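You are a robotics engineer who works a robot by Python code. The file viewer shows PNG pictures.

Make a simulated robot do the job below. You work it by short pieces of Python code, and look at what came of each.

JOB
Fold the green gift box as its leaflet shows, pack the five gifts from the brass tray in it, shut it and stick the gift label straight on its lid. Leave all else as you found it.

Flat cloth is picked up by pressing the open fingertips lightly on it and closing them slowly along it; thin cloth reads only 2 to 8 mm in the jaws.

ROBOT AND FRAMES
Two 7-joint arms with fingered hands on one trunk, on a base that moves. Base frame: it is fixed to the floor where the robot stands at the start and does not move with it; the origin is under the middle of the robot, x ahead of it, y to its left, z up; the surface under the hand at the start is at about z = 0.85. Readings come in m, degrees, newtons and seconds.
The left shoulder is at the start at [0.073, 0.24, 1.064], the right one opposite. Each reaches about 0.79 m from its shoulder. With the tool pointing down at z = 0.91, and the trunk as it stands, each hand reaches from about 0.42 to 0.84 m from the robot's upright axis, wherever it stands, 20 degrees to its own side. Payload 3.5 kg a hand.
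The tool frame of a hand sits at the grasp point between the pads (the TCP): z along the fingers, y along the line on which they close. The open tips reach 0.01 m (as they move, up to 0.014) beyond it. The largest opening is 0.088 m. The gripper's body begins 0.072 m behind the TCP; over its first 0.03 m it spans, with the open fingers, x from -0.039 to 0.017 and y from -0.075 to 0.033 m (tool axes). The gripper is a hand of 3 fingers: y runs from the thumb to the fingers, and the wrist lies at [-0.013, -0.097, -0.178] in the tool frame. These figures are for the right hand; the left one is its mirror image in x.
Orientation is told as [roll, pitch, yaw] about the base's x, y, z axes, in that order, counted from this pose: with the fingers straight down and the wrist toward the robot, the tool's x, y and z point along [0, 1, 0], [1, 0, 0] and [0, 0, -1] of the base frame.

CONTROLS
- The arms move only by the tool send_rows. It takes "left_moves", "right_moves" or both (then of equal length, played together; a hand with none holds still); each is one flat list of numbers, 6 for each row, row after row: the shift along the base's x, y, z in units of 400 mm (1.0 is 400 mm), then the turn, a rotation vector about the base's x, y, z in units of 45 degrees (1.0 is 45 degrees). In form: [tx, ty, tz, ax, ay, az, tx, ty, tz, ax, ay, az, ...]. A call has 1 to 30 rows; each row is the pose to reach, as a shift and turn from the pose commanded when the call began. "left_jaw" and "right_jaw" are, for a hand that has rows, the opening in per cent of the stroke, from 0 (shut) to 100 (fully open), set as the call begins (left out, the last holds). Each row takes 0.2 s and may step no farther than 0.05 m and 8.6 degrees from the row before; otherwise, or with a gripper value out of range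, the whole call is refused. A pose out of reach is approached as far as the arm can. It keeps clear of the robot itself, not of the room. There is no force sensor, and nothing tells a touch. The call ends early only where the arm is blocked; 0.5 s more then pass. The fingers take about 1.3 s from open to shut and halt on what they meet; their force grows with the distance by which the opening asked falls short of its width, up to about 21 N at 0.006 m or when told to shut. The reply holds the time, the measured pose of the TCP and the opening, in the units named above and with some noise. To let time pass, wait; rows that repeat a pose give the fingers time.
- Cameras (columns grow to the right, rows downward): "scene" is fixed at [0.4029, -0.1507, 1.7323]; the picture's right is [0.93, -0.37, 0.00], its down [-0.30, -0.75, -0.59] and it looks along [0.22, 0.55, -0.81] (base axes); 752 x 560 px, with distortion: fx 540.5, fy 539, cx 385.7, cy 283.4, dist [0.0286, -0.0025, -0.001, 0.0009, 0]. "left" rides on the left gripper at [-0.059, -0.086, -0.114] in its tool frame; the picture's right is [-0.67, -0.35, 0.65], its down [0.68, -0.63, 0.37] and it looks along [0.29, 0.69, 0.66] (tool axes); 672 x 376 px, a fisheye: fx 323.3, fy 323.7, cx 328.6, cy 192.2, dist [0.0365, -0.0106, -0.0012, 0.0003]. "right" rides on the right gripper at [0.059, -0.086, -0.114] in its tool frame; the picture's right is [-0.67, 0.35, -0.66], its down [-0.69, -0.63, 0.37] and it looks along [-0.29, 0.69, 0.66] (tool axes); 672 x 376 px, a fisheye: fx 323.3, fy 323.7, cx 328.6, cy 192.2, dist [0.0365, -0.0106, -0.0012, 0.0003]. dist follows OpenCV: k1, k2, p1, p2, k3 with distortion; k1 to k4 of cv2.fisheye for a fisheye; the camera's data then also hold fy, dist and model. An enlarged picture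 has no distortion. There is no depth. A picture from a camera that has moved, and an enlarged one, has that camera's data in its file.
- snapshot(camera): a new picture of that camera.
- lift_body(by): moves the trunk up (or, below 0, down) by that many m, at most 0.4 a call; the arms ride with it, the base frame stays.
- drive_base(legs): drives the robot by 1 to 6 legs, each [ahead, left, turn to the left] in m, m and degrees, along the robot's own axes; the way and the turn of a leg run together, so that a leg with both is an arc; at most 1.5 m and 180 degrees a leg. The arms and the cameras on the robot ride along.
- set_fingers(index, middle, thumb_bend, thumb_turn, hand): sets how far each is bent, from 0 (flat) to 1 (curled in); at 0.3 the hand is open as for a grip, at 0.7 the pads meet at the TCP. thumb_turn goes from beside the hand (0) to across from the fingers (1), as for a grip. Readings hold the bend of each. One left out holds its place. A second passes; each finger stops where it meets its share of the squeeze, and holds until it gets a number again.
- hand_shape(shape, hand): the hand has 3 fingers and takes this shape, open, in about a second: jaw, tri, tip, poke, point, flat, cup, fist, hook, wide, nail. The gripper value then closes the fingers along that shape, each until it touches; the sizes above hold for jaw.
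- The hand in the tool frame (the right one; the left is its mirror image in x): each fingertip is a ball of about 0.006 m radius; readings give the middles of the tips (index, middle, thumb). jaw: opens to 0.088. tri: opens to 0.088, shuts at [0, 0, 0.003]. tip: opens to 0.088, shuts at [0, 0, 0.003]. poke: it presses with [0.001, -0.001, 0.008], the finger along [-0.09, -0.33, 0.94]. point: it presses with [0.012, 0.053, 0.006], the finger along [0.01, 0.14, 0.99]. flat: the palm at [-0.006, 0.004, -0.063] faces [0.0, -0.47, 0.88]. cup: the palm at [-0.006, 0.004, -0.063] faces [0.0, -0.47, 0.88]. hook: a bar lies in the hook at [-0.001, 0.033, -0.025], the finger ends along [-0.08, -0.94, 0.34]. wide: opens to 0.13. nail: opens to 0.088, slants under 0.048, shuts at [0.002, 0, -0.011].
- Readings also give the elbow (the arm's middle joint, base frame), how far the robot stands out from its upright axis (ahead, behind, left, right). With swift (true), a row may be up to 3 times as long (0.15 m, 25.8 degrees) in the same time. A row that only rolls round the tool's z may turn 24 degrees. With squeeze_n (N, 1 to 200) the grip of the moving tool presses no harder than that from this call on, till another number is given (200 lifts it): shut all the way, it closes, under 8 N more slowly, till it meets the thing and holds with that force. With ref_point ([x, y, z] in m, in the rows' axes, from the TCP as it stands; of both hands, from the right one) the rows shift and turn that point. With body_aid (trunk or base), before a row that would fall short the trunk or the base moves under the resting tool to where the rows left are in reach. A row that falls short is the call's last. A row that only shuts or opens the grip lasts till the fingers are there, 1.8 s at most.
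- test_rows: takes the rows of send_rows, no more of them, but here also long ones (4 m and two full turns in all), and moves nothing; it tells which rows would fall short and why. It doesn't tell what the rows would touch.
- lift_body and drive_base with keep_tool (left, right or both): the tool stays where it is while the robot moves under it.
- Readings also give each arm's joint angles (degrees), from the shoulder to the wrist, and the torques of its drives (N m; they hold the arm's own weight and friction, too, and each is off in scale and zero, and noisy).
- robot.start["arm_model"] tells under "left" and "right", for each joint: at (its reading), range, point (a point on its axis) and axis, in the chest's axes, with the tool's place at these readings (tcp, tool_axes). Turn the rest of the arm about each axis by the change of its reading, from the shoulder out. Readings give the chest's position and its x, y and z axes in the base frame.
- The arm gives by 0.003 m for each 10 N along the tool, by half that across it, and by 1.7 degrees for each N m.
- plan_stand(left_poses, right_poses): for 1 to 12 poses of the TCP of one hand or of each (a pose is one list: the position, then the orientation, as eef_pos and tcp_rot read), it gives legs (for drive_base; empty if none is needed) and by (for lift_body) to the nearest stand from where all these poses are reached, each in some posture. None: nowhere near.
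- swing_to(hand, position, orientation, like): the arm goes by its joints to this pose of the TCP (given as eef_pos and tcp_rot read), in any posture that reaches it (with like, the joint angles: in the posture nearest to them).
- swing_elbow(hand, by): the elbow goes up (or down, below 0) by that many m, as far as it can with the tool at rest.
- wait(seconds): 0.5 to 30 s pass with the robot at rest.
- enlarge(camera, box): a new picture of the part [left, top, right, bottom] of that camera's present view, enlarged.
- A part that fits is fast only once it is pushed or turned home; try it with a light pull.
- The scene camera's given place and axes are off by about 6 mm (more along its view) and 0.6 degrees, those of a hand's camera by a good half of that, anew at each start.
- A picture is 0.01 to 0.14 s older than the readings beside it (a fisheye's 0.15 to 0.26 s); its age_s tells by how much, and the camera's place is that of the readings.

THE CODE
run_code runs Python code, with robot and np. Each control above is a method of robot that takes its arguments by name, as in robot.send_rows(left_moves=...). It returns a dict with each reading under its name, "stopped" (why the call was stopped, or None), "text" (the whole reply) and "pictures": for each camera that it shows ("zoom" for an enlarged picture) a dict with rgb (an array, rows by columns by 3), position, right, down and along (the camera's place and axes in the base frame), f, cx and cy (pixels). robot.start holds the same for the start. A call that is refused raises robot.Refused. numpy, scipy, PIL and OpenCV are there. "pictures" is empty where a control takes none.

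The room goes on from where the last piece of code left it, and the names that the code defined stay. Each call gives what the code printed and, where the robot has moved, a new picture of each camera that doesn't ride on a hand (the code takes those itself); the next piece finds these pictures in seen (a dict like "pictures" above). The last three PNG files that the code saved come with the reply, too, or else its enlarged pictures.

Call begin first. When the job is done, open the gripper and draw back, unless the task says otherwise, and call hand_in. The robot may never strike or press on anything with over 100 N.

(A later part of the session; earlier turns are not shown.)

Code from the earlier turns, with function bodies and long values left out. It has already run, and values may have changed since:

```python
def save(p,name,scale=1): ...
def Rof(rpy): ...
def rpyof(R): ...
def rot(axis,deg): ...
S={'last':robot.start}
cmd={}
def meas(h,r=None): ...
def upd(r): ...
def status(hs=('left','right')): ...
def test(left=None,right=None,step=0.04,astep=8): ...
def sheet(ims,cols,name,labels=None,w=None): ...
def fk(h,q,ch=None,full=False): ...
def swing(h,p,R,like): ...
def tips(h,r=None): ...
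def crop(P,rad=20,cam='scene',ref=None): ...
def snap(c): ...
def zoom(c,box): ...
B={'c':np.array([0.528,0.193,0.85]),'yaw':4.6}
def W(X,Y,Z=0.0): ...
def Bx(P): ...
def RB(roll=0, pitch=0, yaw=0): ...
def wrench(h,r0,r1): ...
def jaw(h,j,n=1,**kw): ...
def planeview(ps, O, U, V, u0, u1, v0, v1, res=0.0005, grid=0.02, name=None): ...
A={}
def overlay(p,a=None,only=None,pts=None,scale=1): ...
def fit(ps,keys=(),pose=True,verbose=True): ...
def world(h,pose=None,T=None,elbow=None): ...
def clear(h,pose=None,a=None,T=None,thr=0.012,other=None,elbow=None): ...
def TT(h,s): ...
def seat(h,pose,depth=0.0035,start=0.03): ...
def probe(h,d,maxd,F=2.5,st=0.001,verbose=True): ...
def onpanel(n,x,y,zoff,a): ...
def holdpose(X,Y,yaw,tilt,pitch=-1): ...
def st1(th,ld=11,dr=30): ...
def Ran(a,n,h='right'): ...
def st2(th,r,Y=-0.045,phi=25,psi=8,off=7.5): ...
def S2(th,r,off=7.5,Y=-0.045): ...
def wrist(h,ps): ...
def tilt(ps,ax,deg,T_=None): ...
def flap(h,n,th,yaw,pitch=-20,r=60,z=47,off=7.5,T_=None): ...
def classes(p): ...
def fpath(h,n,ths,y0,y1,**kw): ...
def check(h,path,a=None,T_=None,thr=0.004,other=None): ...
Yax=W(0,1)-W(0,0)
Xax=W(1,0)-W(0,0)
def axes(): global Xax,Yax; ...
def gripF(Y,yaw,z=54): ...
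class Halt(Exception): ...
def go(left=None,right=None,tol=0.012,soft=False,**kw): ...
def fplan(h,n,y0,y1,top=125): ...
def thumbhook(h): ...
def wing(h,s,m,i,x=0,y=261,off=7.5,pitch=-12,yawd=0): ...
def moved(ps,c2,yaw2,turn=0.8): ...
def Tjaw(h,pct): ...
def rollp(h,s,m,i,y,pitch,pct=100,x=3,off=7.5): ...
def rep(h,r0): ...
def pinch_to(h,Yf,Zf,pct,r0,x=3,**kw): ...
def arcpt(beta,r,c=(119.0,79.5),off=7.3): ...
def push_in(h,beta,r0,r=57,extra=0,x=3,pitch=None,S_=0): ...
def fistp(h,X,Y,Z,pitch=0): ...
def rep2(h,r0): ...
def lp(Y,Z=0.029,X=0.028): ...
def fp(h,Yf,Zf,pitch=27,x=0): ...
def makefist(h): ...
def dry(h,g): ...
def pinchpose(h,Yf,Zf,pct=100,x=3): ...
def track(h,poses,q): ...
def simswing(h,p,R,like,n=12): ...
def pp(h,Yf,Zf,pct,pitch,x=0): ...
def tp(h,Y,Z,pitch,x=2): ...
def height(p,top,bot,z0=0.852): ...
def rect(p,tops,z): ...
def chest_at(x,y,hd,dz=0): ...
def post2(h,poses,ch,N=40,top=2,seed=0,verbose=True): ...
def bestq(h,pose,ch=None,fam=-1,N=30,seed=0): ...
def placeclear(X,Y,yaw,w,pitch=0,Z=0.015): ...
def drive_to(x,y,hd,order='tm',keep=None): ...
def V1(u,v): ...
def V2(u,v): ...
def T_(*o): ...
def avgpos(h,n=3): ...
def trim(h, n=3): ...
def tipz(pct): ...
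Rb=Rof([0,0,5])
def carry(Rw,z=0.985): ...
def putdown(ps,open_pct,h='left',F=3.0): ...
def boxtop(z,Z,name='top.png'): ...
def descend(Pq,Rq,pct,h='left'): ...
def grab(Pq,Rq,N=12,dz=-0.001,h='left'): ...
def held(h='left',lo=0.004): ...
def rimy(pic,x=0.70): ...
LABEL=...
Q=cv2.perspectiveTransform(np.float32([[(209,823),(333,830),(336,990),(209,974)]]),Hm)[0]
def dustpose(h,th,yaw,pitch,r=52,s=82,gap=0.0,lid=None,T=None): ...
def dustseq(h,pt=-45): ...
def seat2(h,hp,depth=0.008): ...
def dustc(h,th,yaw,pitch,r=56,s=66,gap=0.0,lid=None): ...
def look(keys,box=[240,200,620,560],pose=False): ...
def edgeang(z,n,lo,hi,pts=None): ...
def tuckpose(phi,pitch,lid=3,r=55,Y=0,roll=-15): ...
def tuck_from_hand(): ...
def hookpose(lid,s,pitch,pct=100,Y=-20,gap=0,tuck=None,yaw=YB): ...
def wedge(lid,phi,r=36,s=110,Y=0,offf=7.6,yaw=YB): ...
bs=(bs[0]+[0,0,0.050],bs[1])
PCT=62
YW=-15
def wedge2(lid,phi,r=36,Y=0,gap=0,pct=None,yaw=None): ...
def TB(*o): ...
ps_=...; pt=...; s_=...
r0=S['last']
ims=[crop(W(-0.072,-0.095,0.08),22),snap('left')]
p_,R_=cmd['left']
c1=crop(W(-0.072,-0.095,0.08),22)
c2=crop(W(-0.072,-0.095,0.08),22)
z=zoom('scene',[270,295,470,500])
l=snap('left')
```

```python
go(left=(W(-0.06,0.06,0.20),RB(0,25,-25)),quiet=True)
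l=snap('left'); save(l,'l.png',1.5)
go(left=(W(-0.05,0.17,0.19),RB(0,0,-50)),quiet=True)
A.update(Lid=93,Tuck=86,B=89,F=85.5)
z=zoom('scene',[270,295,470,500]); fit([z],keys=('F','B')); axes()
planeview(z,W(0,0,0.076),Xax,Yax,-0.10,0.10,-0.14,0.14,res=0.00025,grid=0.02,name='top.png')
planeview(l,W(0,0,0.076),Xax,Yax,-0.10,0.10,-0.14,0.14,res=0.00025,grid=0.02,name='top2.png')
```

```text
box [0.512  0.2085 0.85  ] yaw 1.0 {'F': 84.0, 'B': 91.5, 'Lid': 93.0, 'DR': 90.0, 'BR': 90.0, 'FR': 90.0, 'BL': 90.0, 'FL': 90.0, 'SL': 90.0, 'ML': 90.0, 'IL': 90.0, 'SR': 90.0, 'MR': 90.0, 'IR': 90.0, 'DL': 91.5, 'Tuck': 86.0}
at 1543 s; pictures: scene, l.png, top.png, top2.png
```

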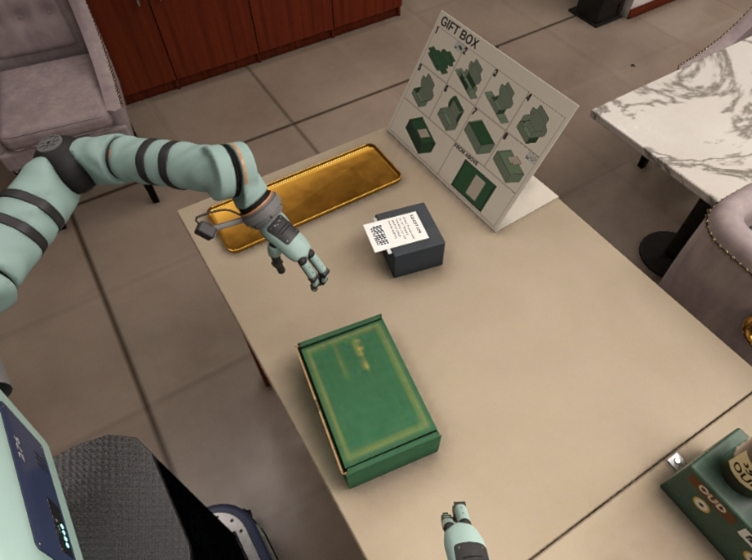

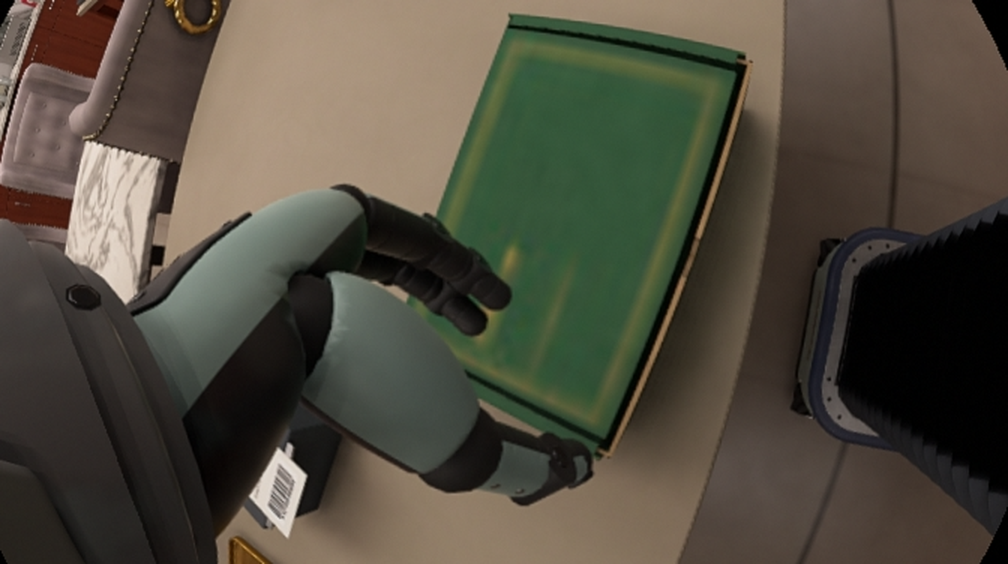

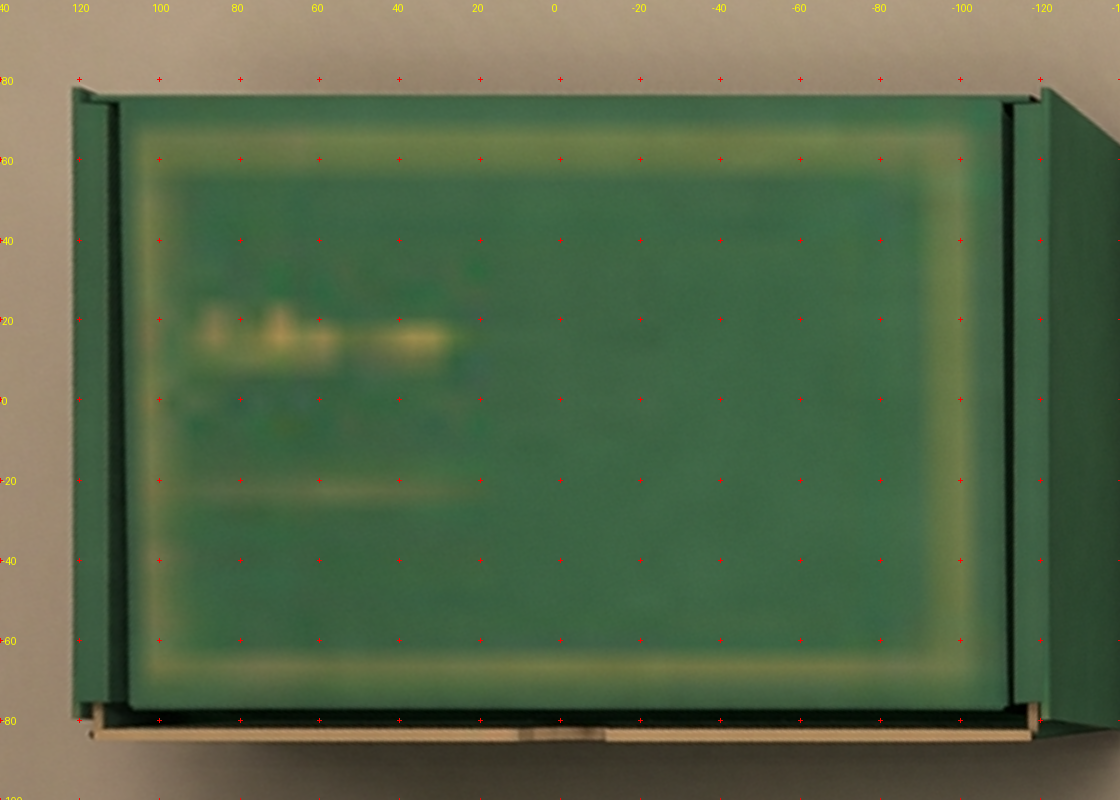

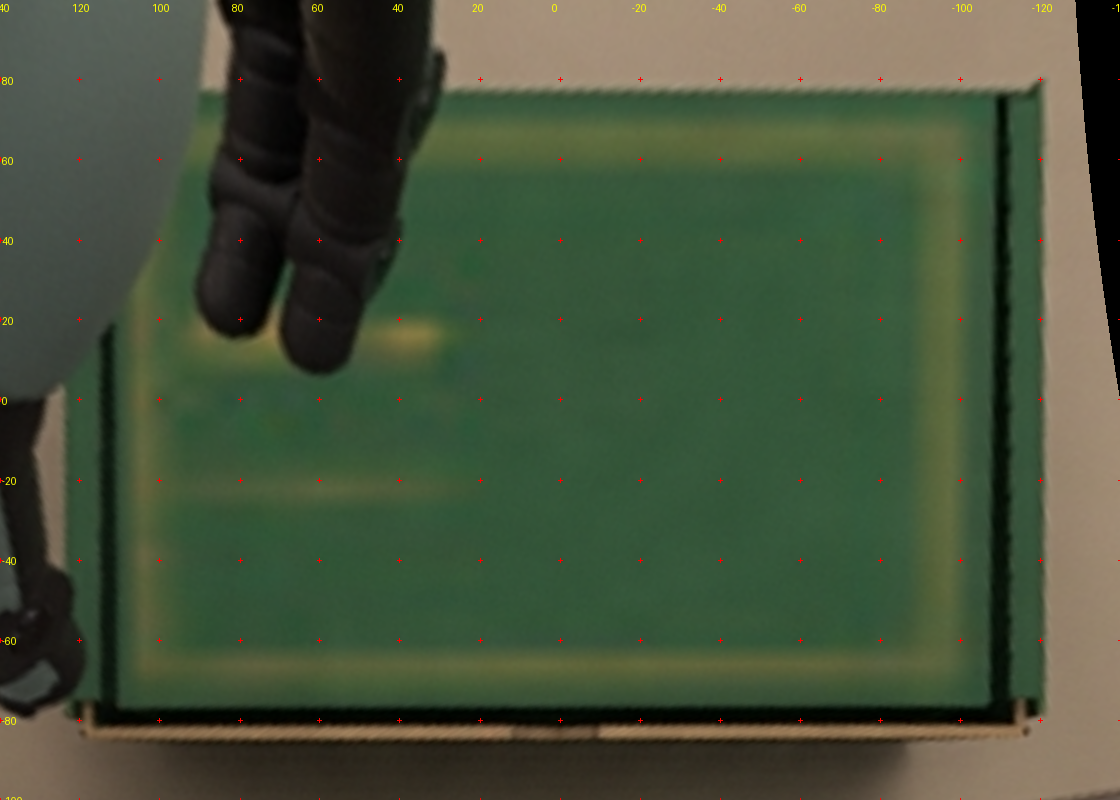

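```python
B['c']=B['c']-Xax*0.0003; A.update(F=86,B=91.5,Lid=90,Tuck=86)
LE=(LABEL[0]+LABEL[3])/2; LD=np.array([np.cos(np.radians(-2.6)),np.sin(np.radians(-2.6)),0]); LE[2]=0.9245
def Rlab(yaw,pitch=-62,roll=-15): return Rof([0,pitch,yaw])@rot([0,1,0],roll)
Rg=Rlab(-2.6); Pg=LE+LD*0.013-Rg@np.array([0,0,0.003])
C,Rd,N=world('left',(Pg,Rg),Tjaw('left',25)); lowest={}
for c_,r_,n_ in zip(C,Rd,N): lowest[n_]=min(lowest.get(n_,9),round(c_[2]-r_,3))
print(np.round(Pg,4),np.round(wrist('left',(Pg,Rg)),3),lowest)
Rp=Rlab(B['yaw']); Pp=W(-0.041,-0.020,0.100)
print(clear('left',(Pp,Rp),None,Tjaw('left',20),thr=0.02))
pr_=(W(0.045,-0.02,0.083),RB(0,0,80))
print(clear('right',pr_,None,Tjaw('right',50),thr=0.002,other=world('left',(Pp,Rp),Tjaw('left',0))))
for st in ((-0.03,0.16,10),(-0.05,0.14,10),(-0.03,0.18,0)):
    ch=chest_at(*st); print(st)
    o=post2('left',[(Pg-LD*0.05,Rg),(Pg,Rg),(np.array([0.52,0.4,1.0]),Rp),(Pp,Rp)],ch,N=24,verbose=False)
    for fam in (-1,1):
        oo=[x for x in o if np.sign(x[1][0][5])==fam]
        if oo: print('   margin %d'%oo[0][0],[np.round(q).astype(int).tolist() for q in (oo[0][1][1],oo[0][1][-1])],np.round(fk('left',oo[0][1][1],ch,full=True)[2][3],2))
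    print('  R',bestq('right',pr_,ch,N=14))
status()
```

```text
[0.6408 0.5063 0.9259] [0.449 0.573 0.919] {'idx1': np.float64(0.96), 'idx2': np.float64(0.946), 'idx3': np.float64(0.933), 'mid1': np.float64(0.958), 'mid2': np.float64(0.944), 'mid3': np.float64(0.931), 'th1': np.float64(0.908), 'th2': np.float64(0.901), 'th3': np.float64(0.901), 'palm': np.float64(0.917), 'wrist': np.float64(0.874), 'cam': np.float64(0.887)}
Lid/th2:3 Lid/th3:3 F/th2:6 Tuck/th2:6 Tuck/th3:8 F/th1:8 F/th3:12 Tuck/th1:14 Lid/th1:14
Lid/mid3:-6 Lid/idx3:-5 Lid/th3:-3
(-0.03, 0.16, 10)
   margin 20 [[41, 23, -3, 59, 140, -26, -94], [32, 16, -53, 109, 108, 54, -112]] [0.17 0.53 0.93]
   margin 26 [[62, 49, -74, 60, 70, 41, -3], [49, 26, -70, 110, 106, 76, -104]] [0.19 0.61 1.05]
  R (35, array([ 65,  33, -34,  76, 102, -90,  -4]))
(-0.05, 0.14, 10)
   margin 17 [[48, 23, -2, 47, 146, -33, -98], [32, 17, -49, 107, 111, 49, -110]] [0.17 0.51 0.96]
   margin 31 [[67, 45, -81, 48, 65, 46, 8], [52, 29, -71, 108, 108, 74, -99]] [0.2  0.57 1.05]
  R (33, array([ 69,  28, -34,  66, 101, -90,  -8]))
(-0.03, 0.18, 0)
   margin 18 [[28, 29, 3, 75, 134, -19, -88], [25, 19, -48, 115, 103, 59, -116]] [0.16 0.55 0.91]
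   margin 18 [[28, 29, 3, 75, -56, 19, 83], [26, 20, -49, 115, -44, -61, 97]] [0.16 0.55 0.91]
  R (27, array([ 75,  22, -41,  62, 106, -87, -14]))
left pos [0.4621 0.3815 1.038 ] rpy [  0.   -0.2 -49.7] err mm [-0.  2. -2.] deg 0.4 w 0.0536 q [ 77  68 -52 105 119 -75  12] el [0.18 0.63 1.17]
right pos [ 0.515  -0.0903  1.0303] rpy [ 0.  -0.3 69.9] err mm [3.3 0.2 0.3] deg 0.3 w 0.0821 q [ 44  88 -23 106 134 -79  -8] el [ 0.26 -0.35  1.16]
at 1543 s; pictures: none, as the robot has not moved
```

```python
drive_to(-0.04,0.15,10)
go(left=(np.array([0.46,0.50,1.07]),Rof([0,-15,-30])),left_jaw=28,quiet=True)
T0=(np.array([0.57,0.51,1.01]),Rg)
simswing('left',*T0,[66,52,-74,75,70,35,0],n=8)
```

```text
base [-0.0382, 0.1549, 10.2] None
target [ 55  67 -61  90  90  31 -20] 8.02939849148909e-06
[0.46 0.5  1.07] [0.08 0.68 1.17] 
[0.49 0.49 1.06] [0.09 0.68 1.16] 
[0.51 0.48 1.05] [0.1  0.68 1.15] 
[0.53 0.48 1.05] [0.1  0.68 1.14] 
[0.55 0.49 1.04] [0.11 0.67 1.12] 
[0.56 0.49 1.03] [0.11 0.67 1.11] 
[0.57 0.5  1.02] [0.11 0.67 1.1 ] 
[0.57 0.51 1.01] [0.12 0.66 1.08]
at 1546 s; pictures: scene
```

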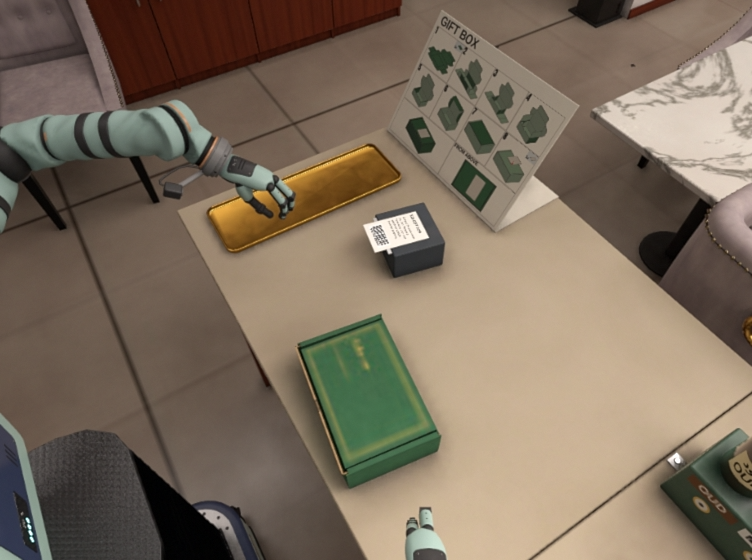

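```python
swing('left',*T0,[60,62,-72,90,80,35,-10])
pre=(Pg-LD*0.05,Rg)
print(test(left=[pre,(Pg,Rg)]))
go(left=(pre[0]+[0,0,0.03],Rg),step=0.015); go(left=pre,step=0.01); print(trim('left'))
l=snap('left'); zl=crop(LE+LD*0.02,70,'left',l)
sheet([np.array(overlay(l,only=[],pts=list(LABEL))),np.array(overlay(zl,only=[],pts=list(LABEL))),zoom('scene',[230,170,470,290])],3,'z.png',w=640)
```

```text
left pos [0.5696 0.5102 1.0104] rpy [-15.4 -61.7  -2.4] err mm [0. 0. 0.] deg 0.0 w 0.0222 q [ 56  68 -62  91  92  31 -21] el [0.12 0.66 1.09]
every row is in reach
left fingertips at the last pose, as now bent (base frame): [[0.652, 0.5, 0.94], [0.655, 0.513, 0.939], [0.635, 0.507, 0.907]]
left pos [0.5906 0.5077 0.9549] rpy [-14.7 -62.3  -3. ] err mm [-0.3 -0.9 -1. ] deg 0.4 w 0.0222 q [ 56  60 -67  78  78  37 -13] el [0.14 0.64 1.06]
left pos [0.5916 0.5069 0.927 ] rpy [-14.6 -62.3  -3. ] err mm [ 0.7 -1.7  1.1] deg 0.4 w 0.0222 q [ 55  56 -68  73  73  40 -10] el [0.14 0.63 1.04]
[ 0.7 -1.6  1.2]
at 1552 s; pictures: scene, z.png
```

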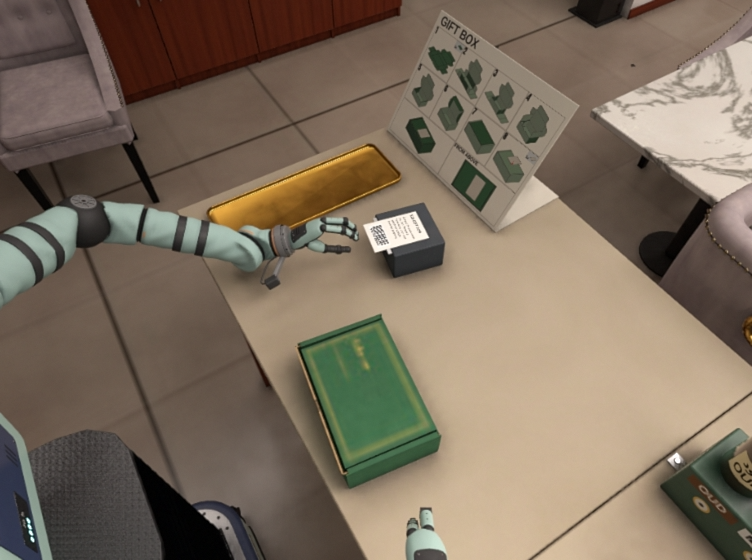

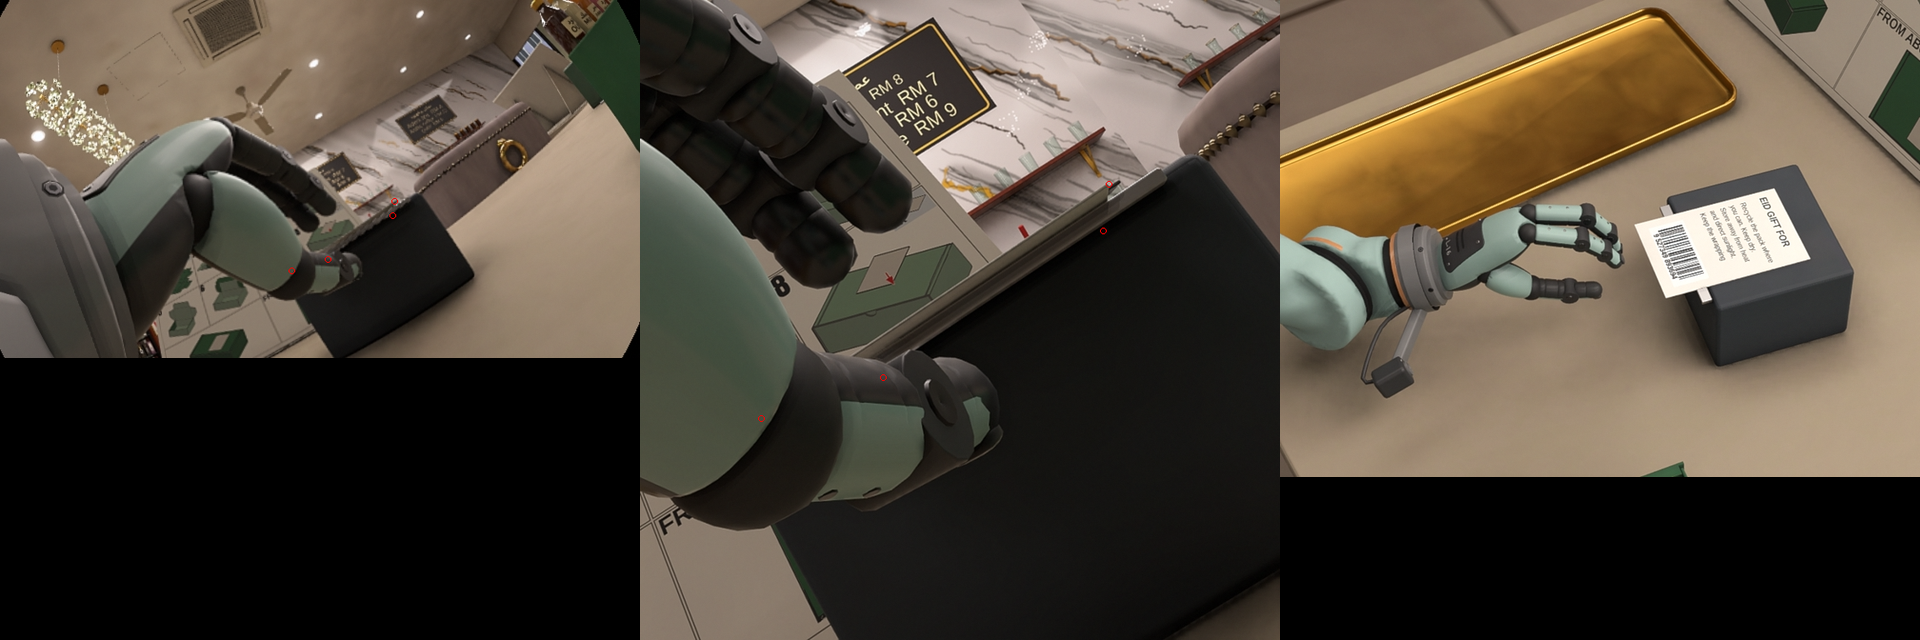

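```python
Pg=LE+LD*0.015-Rg@np.array([0,0,0.003])
go(left=(Pg,Rg),step=0.008); r0=S['last']
ims=[crop(LE+LD*0.02,60,'left')]
print(jaw('left',0,n=3,squeeze_n=7)); upd(robot.wait(seconds=0.7)); print(S['last']['left_width'],np.round(tips('left'),4),np.round(wrench('left',r0,S['last']),1))
ims+=[crop(LE+LD*0.02,60,'left'),zoom('scene',[330,195,450,285])]
sheet(ims,3,'z.png',w=640)
```

```text
left pos [0.6436 0.5069 0.9256] rpy [-14.6 -62.2  -2.8] err mm [ 0.8  0.7 -0.3] deg 0.3 w 0.0222 q [ 63  47 -73  55  65  41   3] el [0.19 0.59 1.05]
0.0001
0.0001 [[0.6488 0.5009 0.9304]
 [0.6534 0.5148 0.9319]
 [0.6435 0.5058 0.9209]] [ 1.3 -0.5  3.7]
at 1556 s; pictures: scene, z.png
```

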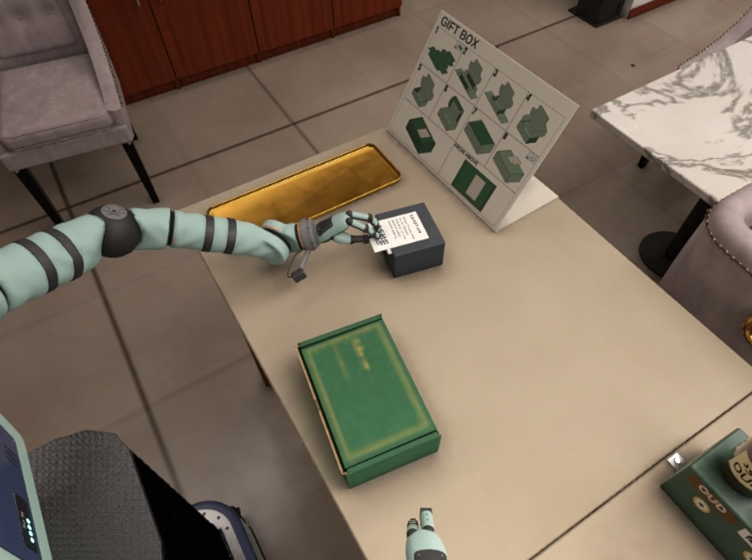

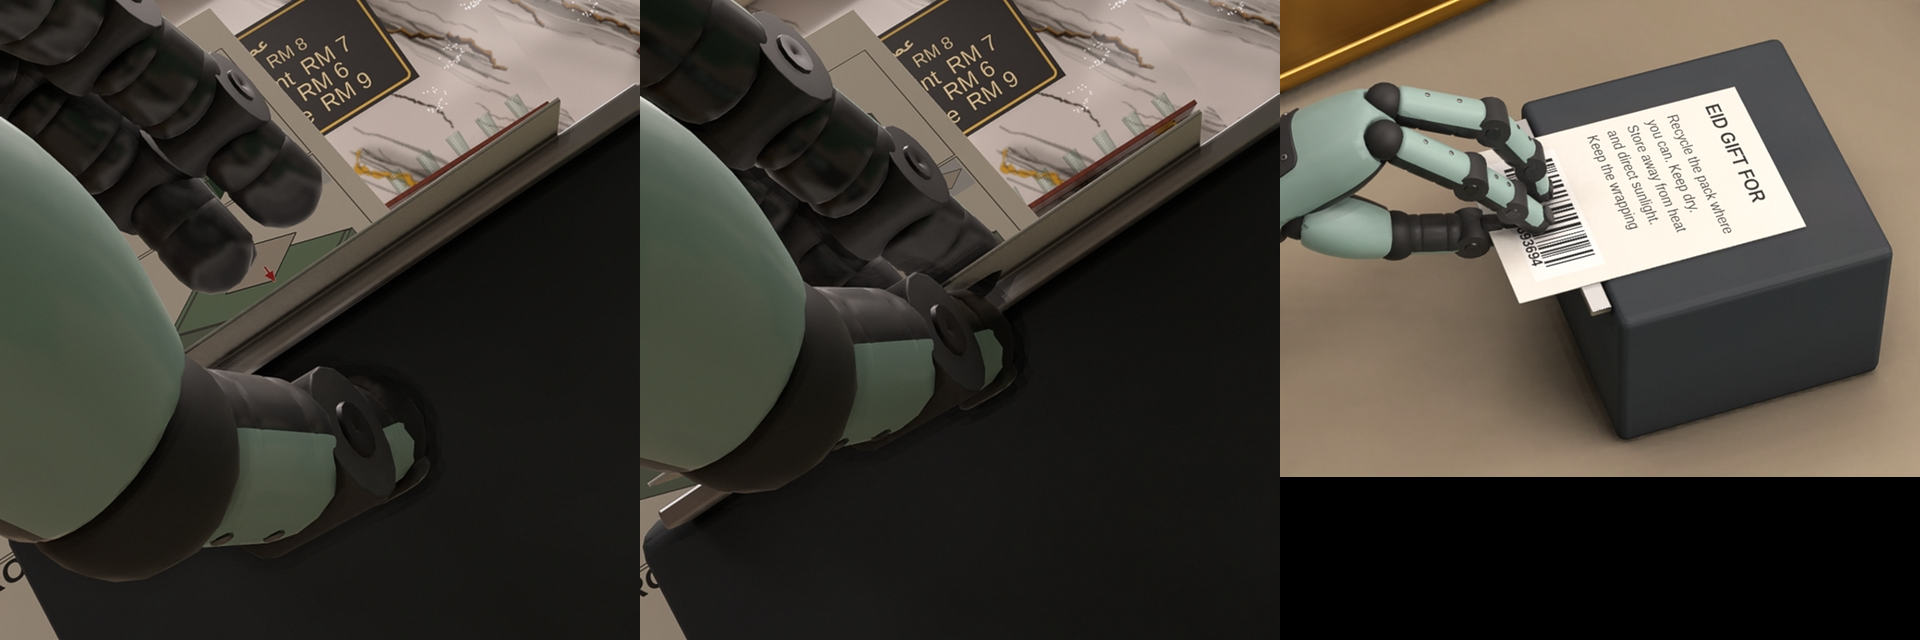

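```python
ims=[]
for d,up_ in ((0,0.0015),(0.003,0.002),(0.006,0.0025),(0.010,0.003),(0.016,0.004),(0.025,0.005)):
    go(left=(Pg-LD*d+[0,0,up_],Rg),step=0.002,quiet=True); f=wrench('left',r0,S['last']); print(d,np.round(f,1),np.round((meas('left')[0]-cmd['left'][0])*1000,1),S['last']['left_width'])
    if d in (0.006,0.025): ims+=[zoom('scene',[330,195,450,285]),crop(meas('left')[0]+LD*0.01,70,'left')]
    if np.linalg.norm(f)>12: break
sheet(ims,2,'z.png',w=640)
```

```text
0 [ 1.5 -0.9  1.7] [ 1.5  0.8 -0.2] 0.0001
0.003 [ 4.6 -0.2  2.5] [ 1.3  1.1 -0.2] 0.0001
0.006 [ 7.6 -0.4  3.6] [ 3.2  1.5 -1.4] 0.0001
0.01 [-1.5  0.6  1. ] [-0.8  0.2 -1.5] 0.0001
0.016 [-0.5  0.7 -0.1] [-0.7  1.5 -2. ] 0.0001
0.025 [ 1.8 -0.   0.8] [ 1.9  2.1 -0.9] 0.0001
at 1561 s; pictures: scene, z.png
```

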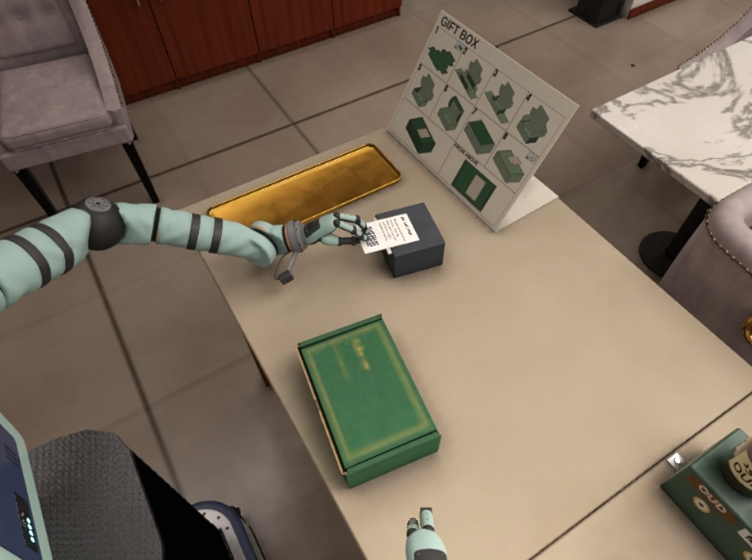

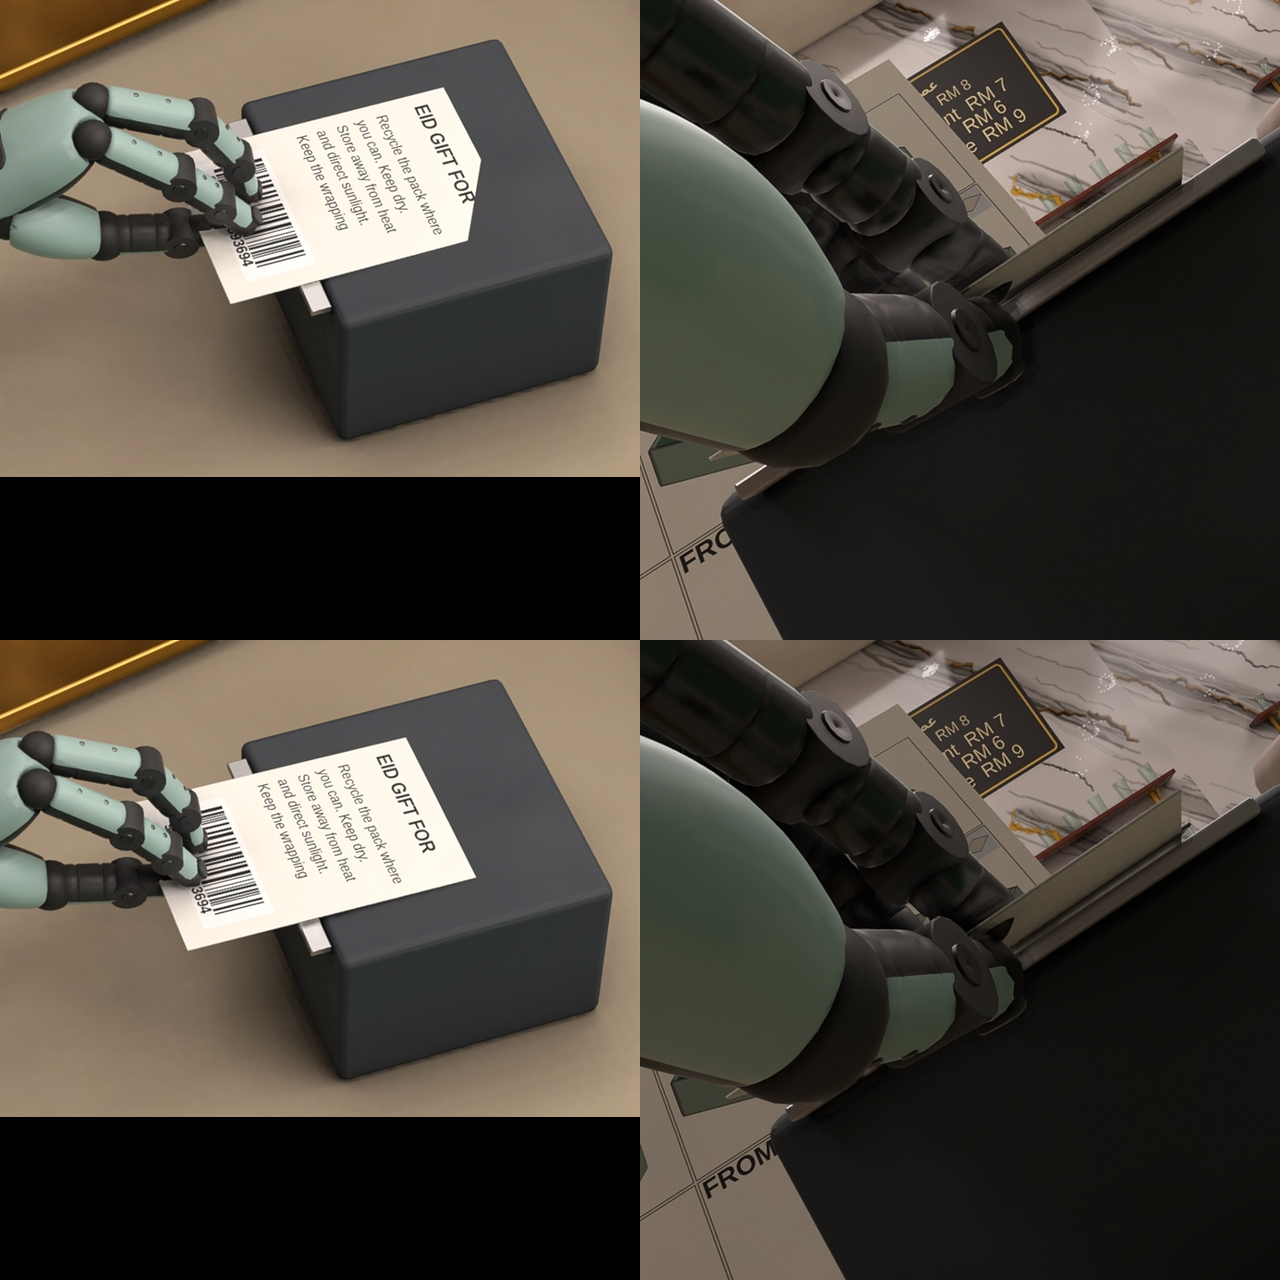

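```python
ims=[]
for up_ in (0.025,0.05,0.075):
    go(left=(Pg-LD*0.025+[0,0,up_],Rg),step=0.006,quiet=True); print(S['last']['left_width'],S['last']['left_fingertips'])
    ims+=[zoom('scene',[320,170,440,275])]
l=snap('left'); ims.append(l)
sheet(ims,2,'z.png',w=700)
```

```text
0.0001 [[-0.0062, 0.0024, 0.0023], [0.0092, 0.0054, 0.0032], [-0.0001, -0.0051, 0.0023]]
0.0001 [[-0.0062, 0.0024, 0.0023], [0.0092, 0.0054, 0.0032], [-0.0018, -0.0042, 0.0022]]
0.0011 [[-0.0062, 0.0024, 0.0023], [0.0092, 0.0054, 0.0032], [0.0, -0.0058, 0.0012]]
at 1565 s; pictures: scene, z.png
```

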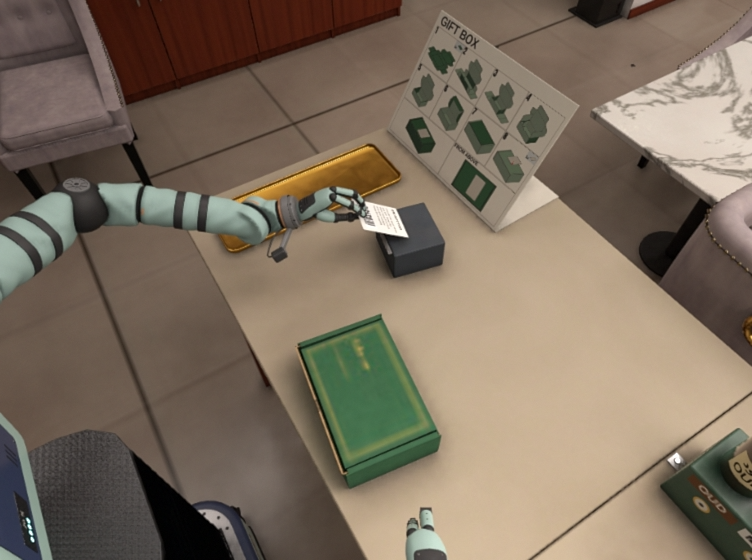

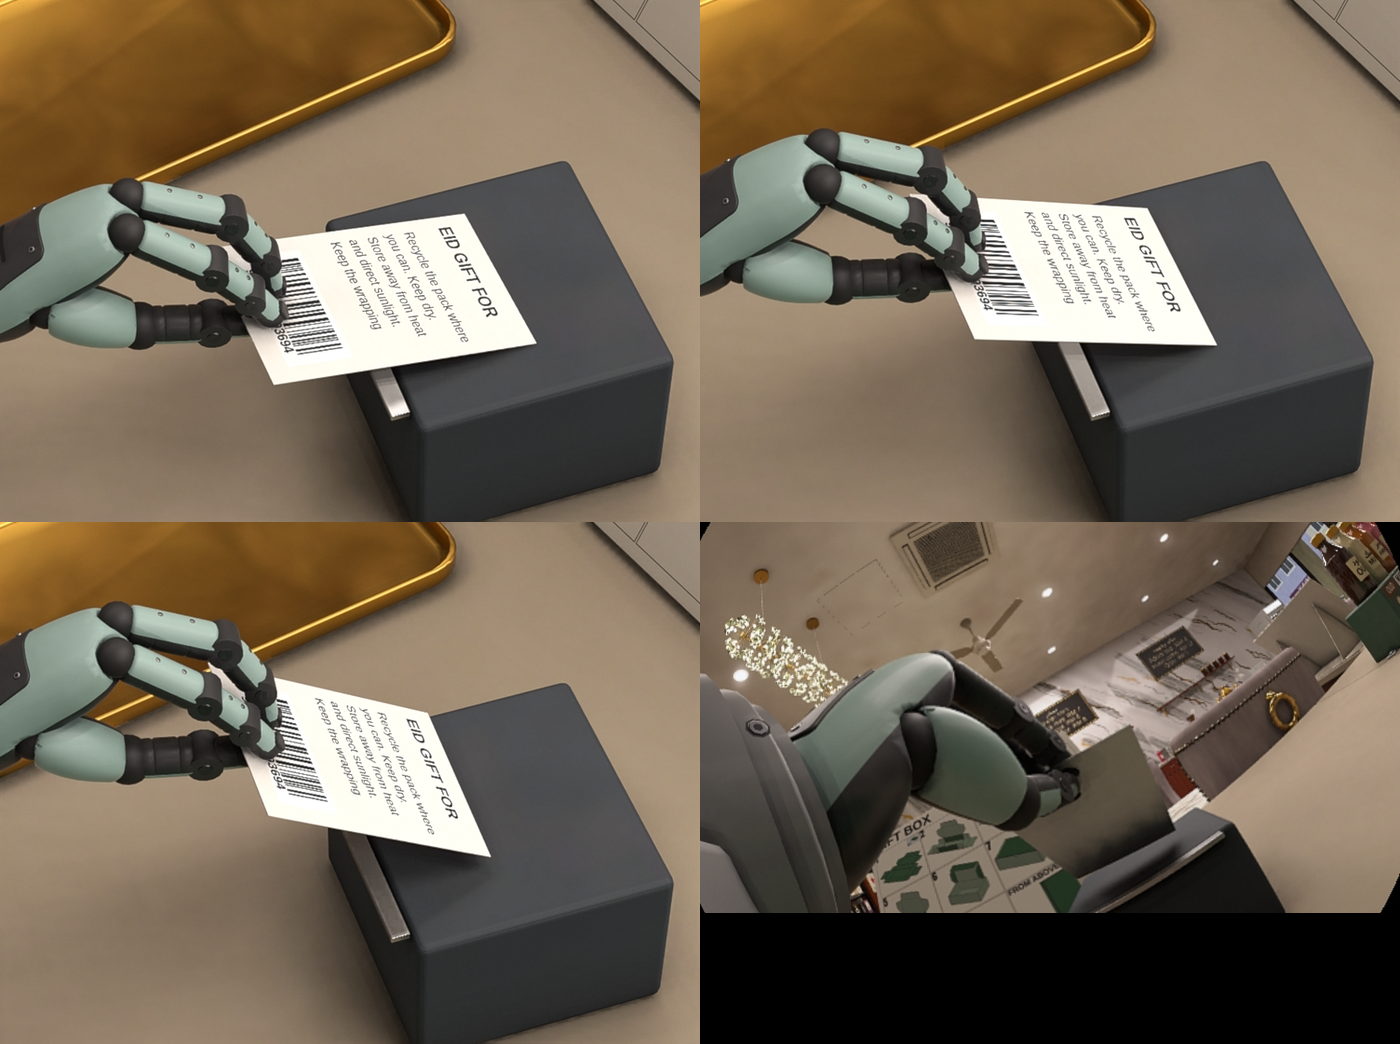

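```python
go(left=(Pg-LD*0.04+[0,0,0.10],Rg),step=0.006,quiet=True)
upd(robot.wait(seconds=1))
Pc=meas('left')[0]+np.array([0.035,0,-0.03])
zs=crop(Pc,32); zl=crop(Pc,75,'left'); m1=meas('left')
upd(robot.wait(seconds=5)); zl2=crop(Pc,75,'left')
sheet([zs,zl,zl2],3,'z.png'); print(zs['rgb'].shape,zl['rgb'].shape,S['last']['left_width'])
```

```text
(561, 752, 3) (672, 672, 3) 0.0
at 1572 s; pictures: scene
```

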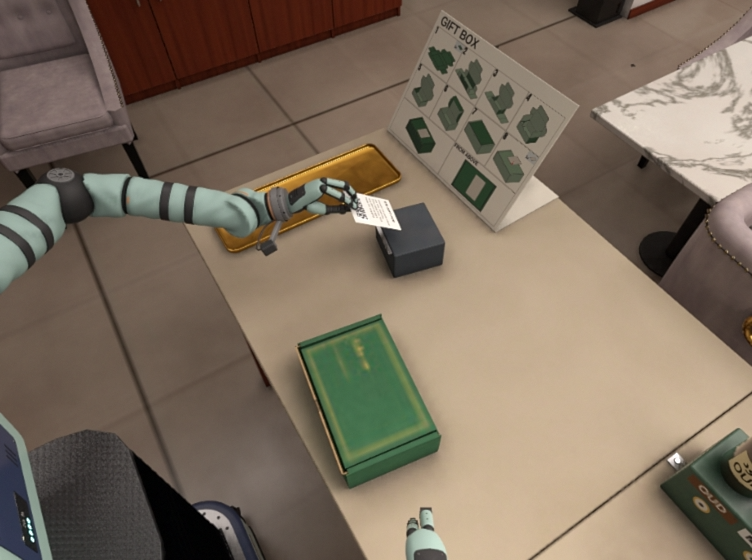

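```python
sheet([zs,zl],2,'a.png'); save(zl2,'b.png')
```

```text
at 1572 s; pictures: a.png, b.png
```

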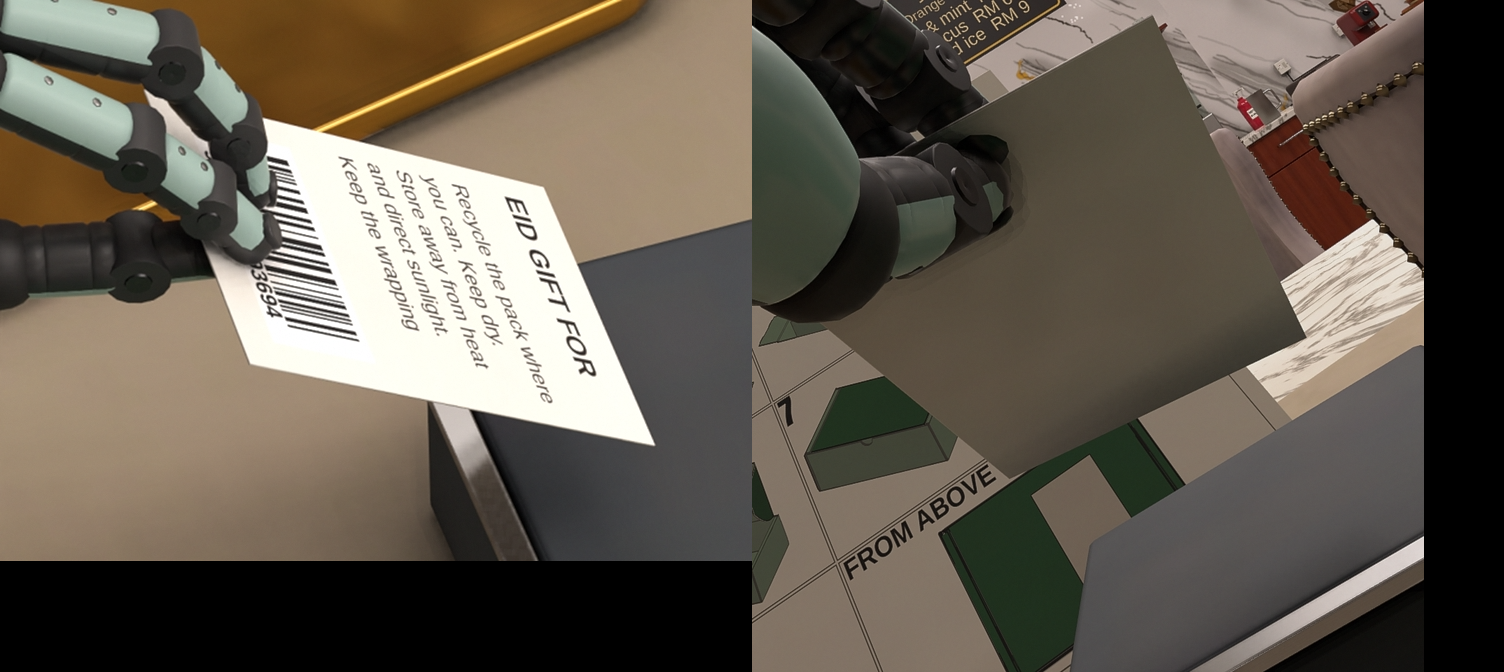

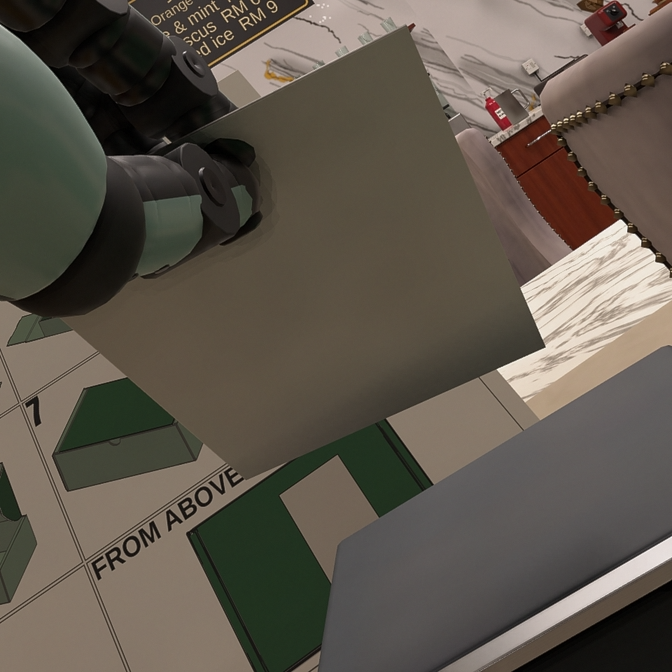

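```python
def labelpose(NR,FR,FL):
    u=FR-NR; v=FL-FR; u/=np.linalg.norm(u); v-=u*(v@u); v/=np.linalg.norm(v); Rl=np.array([u,v,np.cross(u,v)]).T
    c=(NR+FR+FL)/3-Rl@np.array([0.0572/3,-0.038/3,0]); return c,Rl
def showlab(c,Rl):
    Q=np.array([c+Rl@np.array([a,b,0]) for a,b in ((-.0572,-.038),(.0572,-.038),(.0572,.038),(-.0572,.038))]); return Q
NR=T_((zs,251,364),(zl,403,16)); FR=T_((zs,655,445),(zl,554,339)); FL=T_((zs,544,187),(zl,260,478))
print(np.linalg.norm(FR-NR),np.linalg.norm(FL-FR))
c,Rl=labelpose(NR,FR,FL); print('tilt',np.degrees(np.arcsin(-Rl[2,0])),'roll',np.degrees(np.arcsin(Rl[2,1])),'yaw',np.degrees(np.arctan2(Rl[1,0],Rl[0,0])),'edge yaw',np.degrees(np.arctan2(-Rl[0,1],Rl[1,1])))
cL=m1[1].T@(c-m1[0]); RL=m1[1].T@Rl; print('in hand',np.round(cL*1000,1),'pinch in label',np.round(Rl.T@(m1[0]+m1[1]@[0,0,0.003]-c)*1000,1))
```

```text
[0.595  0.4724 1.0239] [0.3 0.3]
[0.6874 0.4743 0.9573] [0.3 0.3]
[0.6913 0.5488 0.965 ] [0.9 0.9]
0.11384085711887237 0.07495215053529768
tilt 35.784826132228446 roll 5.893517523645287 yaw 1.234901260006985 edge yaw -3.0322552438123616
in hand [15.  -7.7 48. ] pinch in label [-48.1  -0.4   1.1]
at 1572 s; pictures: none, as the robot has not moved
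```

```python
ZL=0.0765; XF=0.0572; YL=-0.020
def Rdes(tilt): return rot([0,0,1],B['yaw'])@rot([0,1,0],tilt)
def handfor(tilt,lift,cL,RL):
    Rd_=Rdes(tilt); c=W(XF,YL,ZL+lift)-Rd_@np.array([0.0572,0,0]); Rh_=Rd_@RL.T; return (c-Rh_@cL,Rh_)
hv=handfor(34,0.012,cL,RL); print(np.round(Bx(hv[0])*1000,1),np.round(rpyof(hv[1]),1))
path=[(np.array([0.53,0.42,1.025]),Rg),(hv[0]+[0,0.03,0.02],hv[1]),hv]
ok=check('left',path,thr=0.005,other=world('right')); t=test(left=path); print(t)
if ok and 'every row' in t:
    go(left=path,step=0.018,astep=3)
    Pc=W(0.012,YL,0.12); zs=crop(Pc,40); zl=crop(Pc,80,'left'); m1=meas('left')
    sheet([zs,zl],2,'a.png')
```

```text
[-32.1 -19.5 149.4] [-28.1 -63.5  13.2]
check clear
every row is in reach
left fingertips at the last pose, as now bent (base frame): [[0.482, 0.184, 1.0], [0.486, 0.198, 0.999], [0.479, 0.189, 0.993]]
left pos [0.4789 0.1894 0.9965] rpy [-27.8 -63.7  13.4] err mm [-1.1  1.  -2.9] deg 0.4 w 0.0 q [  57   29  -71  112  108   83 -100] el [0.2  0.52 0.98]
at 1577 s; pictures: scene, a.png
```

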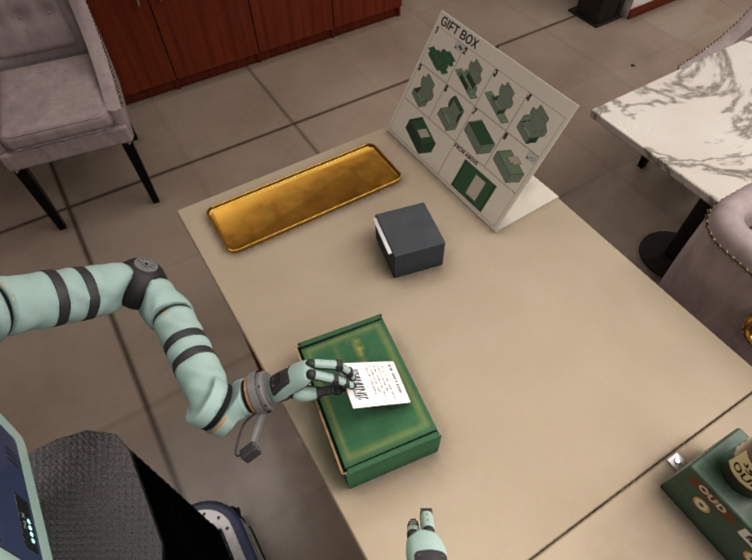

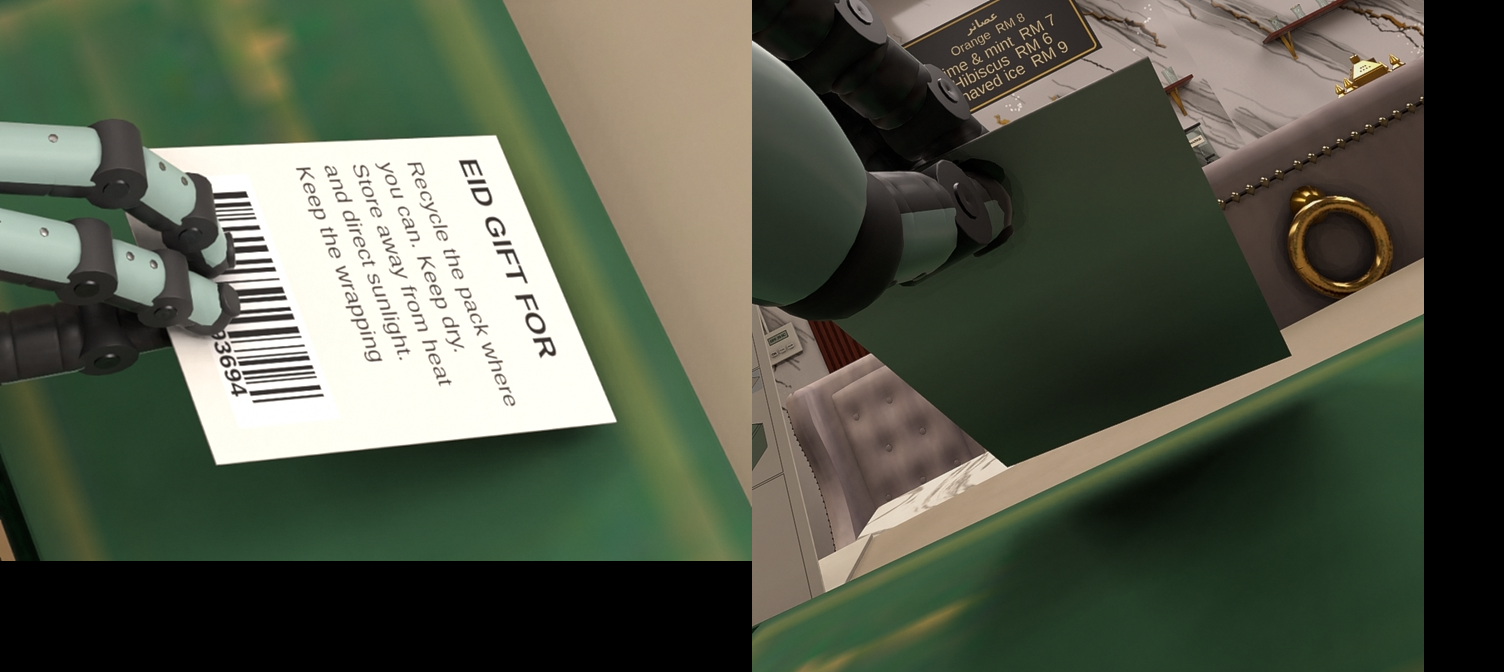

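```python
print(ZL,XF,YL)
status()
```

```text
0.0765 0.0572 -0.02
left pos [0.4789 0.1894 0.9965] rpy [-27.8 -63.7  13.4] err mm [-1.1  1.  -2.9] deg 0.4 w 0.0 q [  57   29  -71  112  108   83 -100] el [0.2  0.52 0.98]
right pos [ 0.4735 -0.0806  1.0302] rpy [-0.1 -0.3 68.3] err mm [ 1.9 -1.  -0.9] deg 0.1 w 0.0821 q [ 44  88 -23 106 134 -79  -8] el [ 0.21 -0.34  1.16]
at 1577 s; pictures: none, as the robot has not moved
```

```python
NR=T_((zs,(216,464)),(zl,(394,56)));FR=T_((zs,(617,422)),(zl,(540,355)));FL=T_((zs,(496,135)),(zl,(256,467)))
c,Rl=labelpose(NR,FR,FL)
Q=showlab(c,Rl)
print(np.round([Bx(q)*1000 for q in Q],1))
print('len',np.linalg.norm(FR-NR),np.linalg.norm(FL-FR))
Rb=rot([0,0,1],B['yaw']).T@Rl
from scipy.spatial.transform import Rotation as Rot_
print('label yaw,pitch,roll',Rot_.from_matrix(Rb).as_euler('ZYX',degrees=True))
cL=m1[1].T@(c-m1[0]); RL=m1[1].T@Rl
print(cL,m1[0],rpyof(m1[1]))
s_=snap('scene'); l_=snap('left'); r_=snap('right')
sheet([zs,zl,s_,l_],2,'a.png',w=900)
```

```text
Traceback (most recent call last):
  File "code228", line 1, in <module>
    NR=T_((zs,(216,464)),(zl,(394,56)));FR=T_((zs,(617,422)),(zl,(540,355)));FL=T_((zs,(496,135)),(zl,(256,467)))
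  File "code142", line 6, in T_
    X,r=tri(o); print(np.round(X,4),np.round(r*1000,1)); return X
        ~~~^^^
  File "code3", line 40, in tri
    for p,u,v in obs:
        ^^^^^
ValueError: not enough values to unpack (expected 3, got 2)
at 1577 s; pictures: none, as the robot has not moved
```

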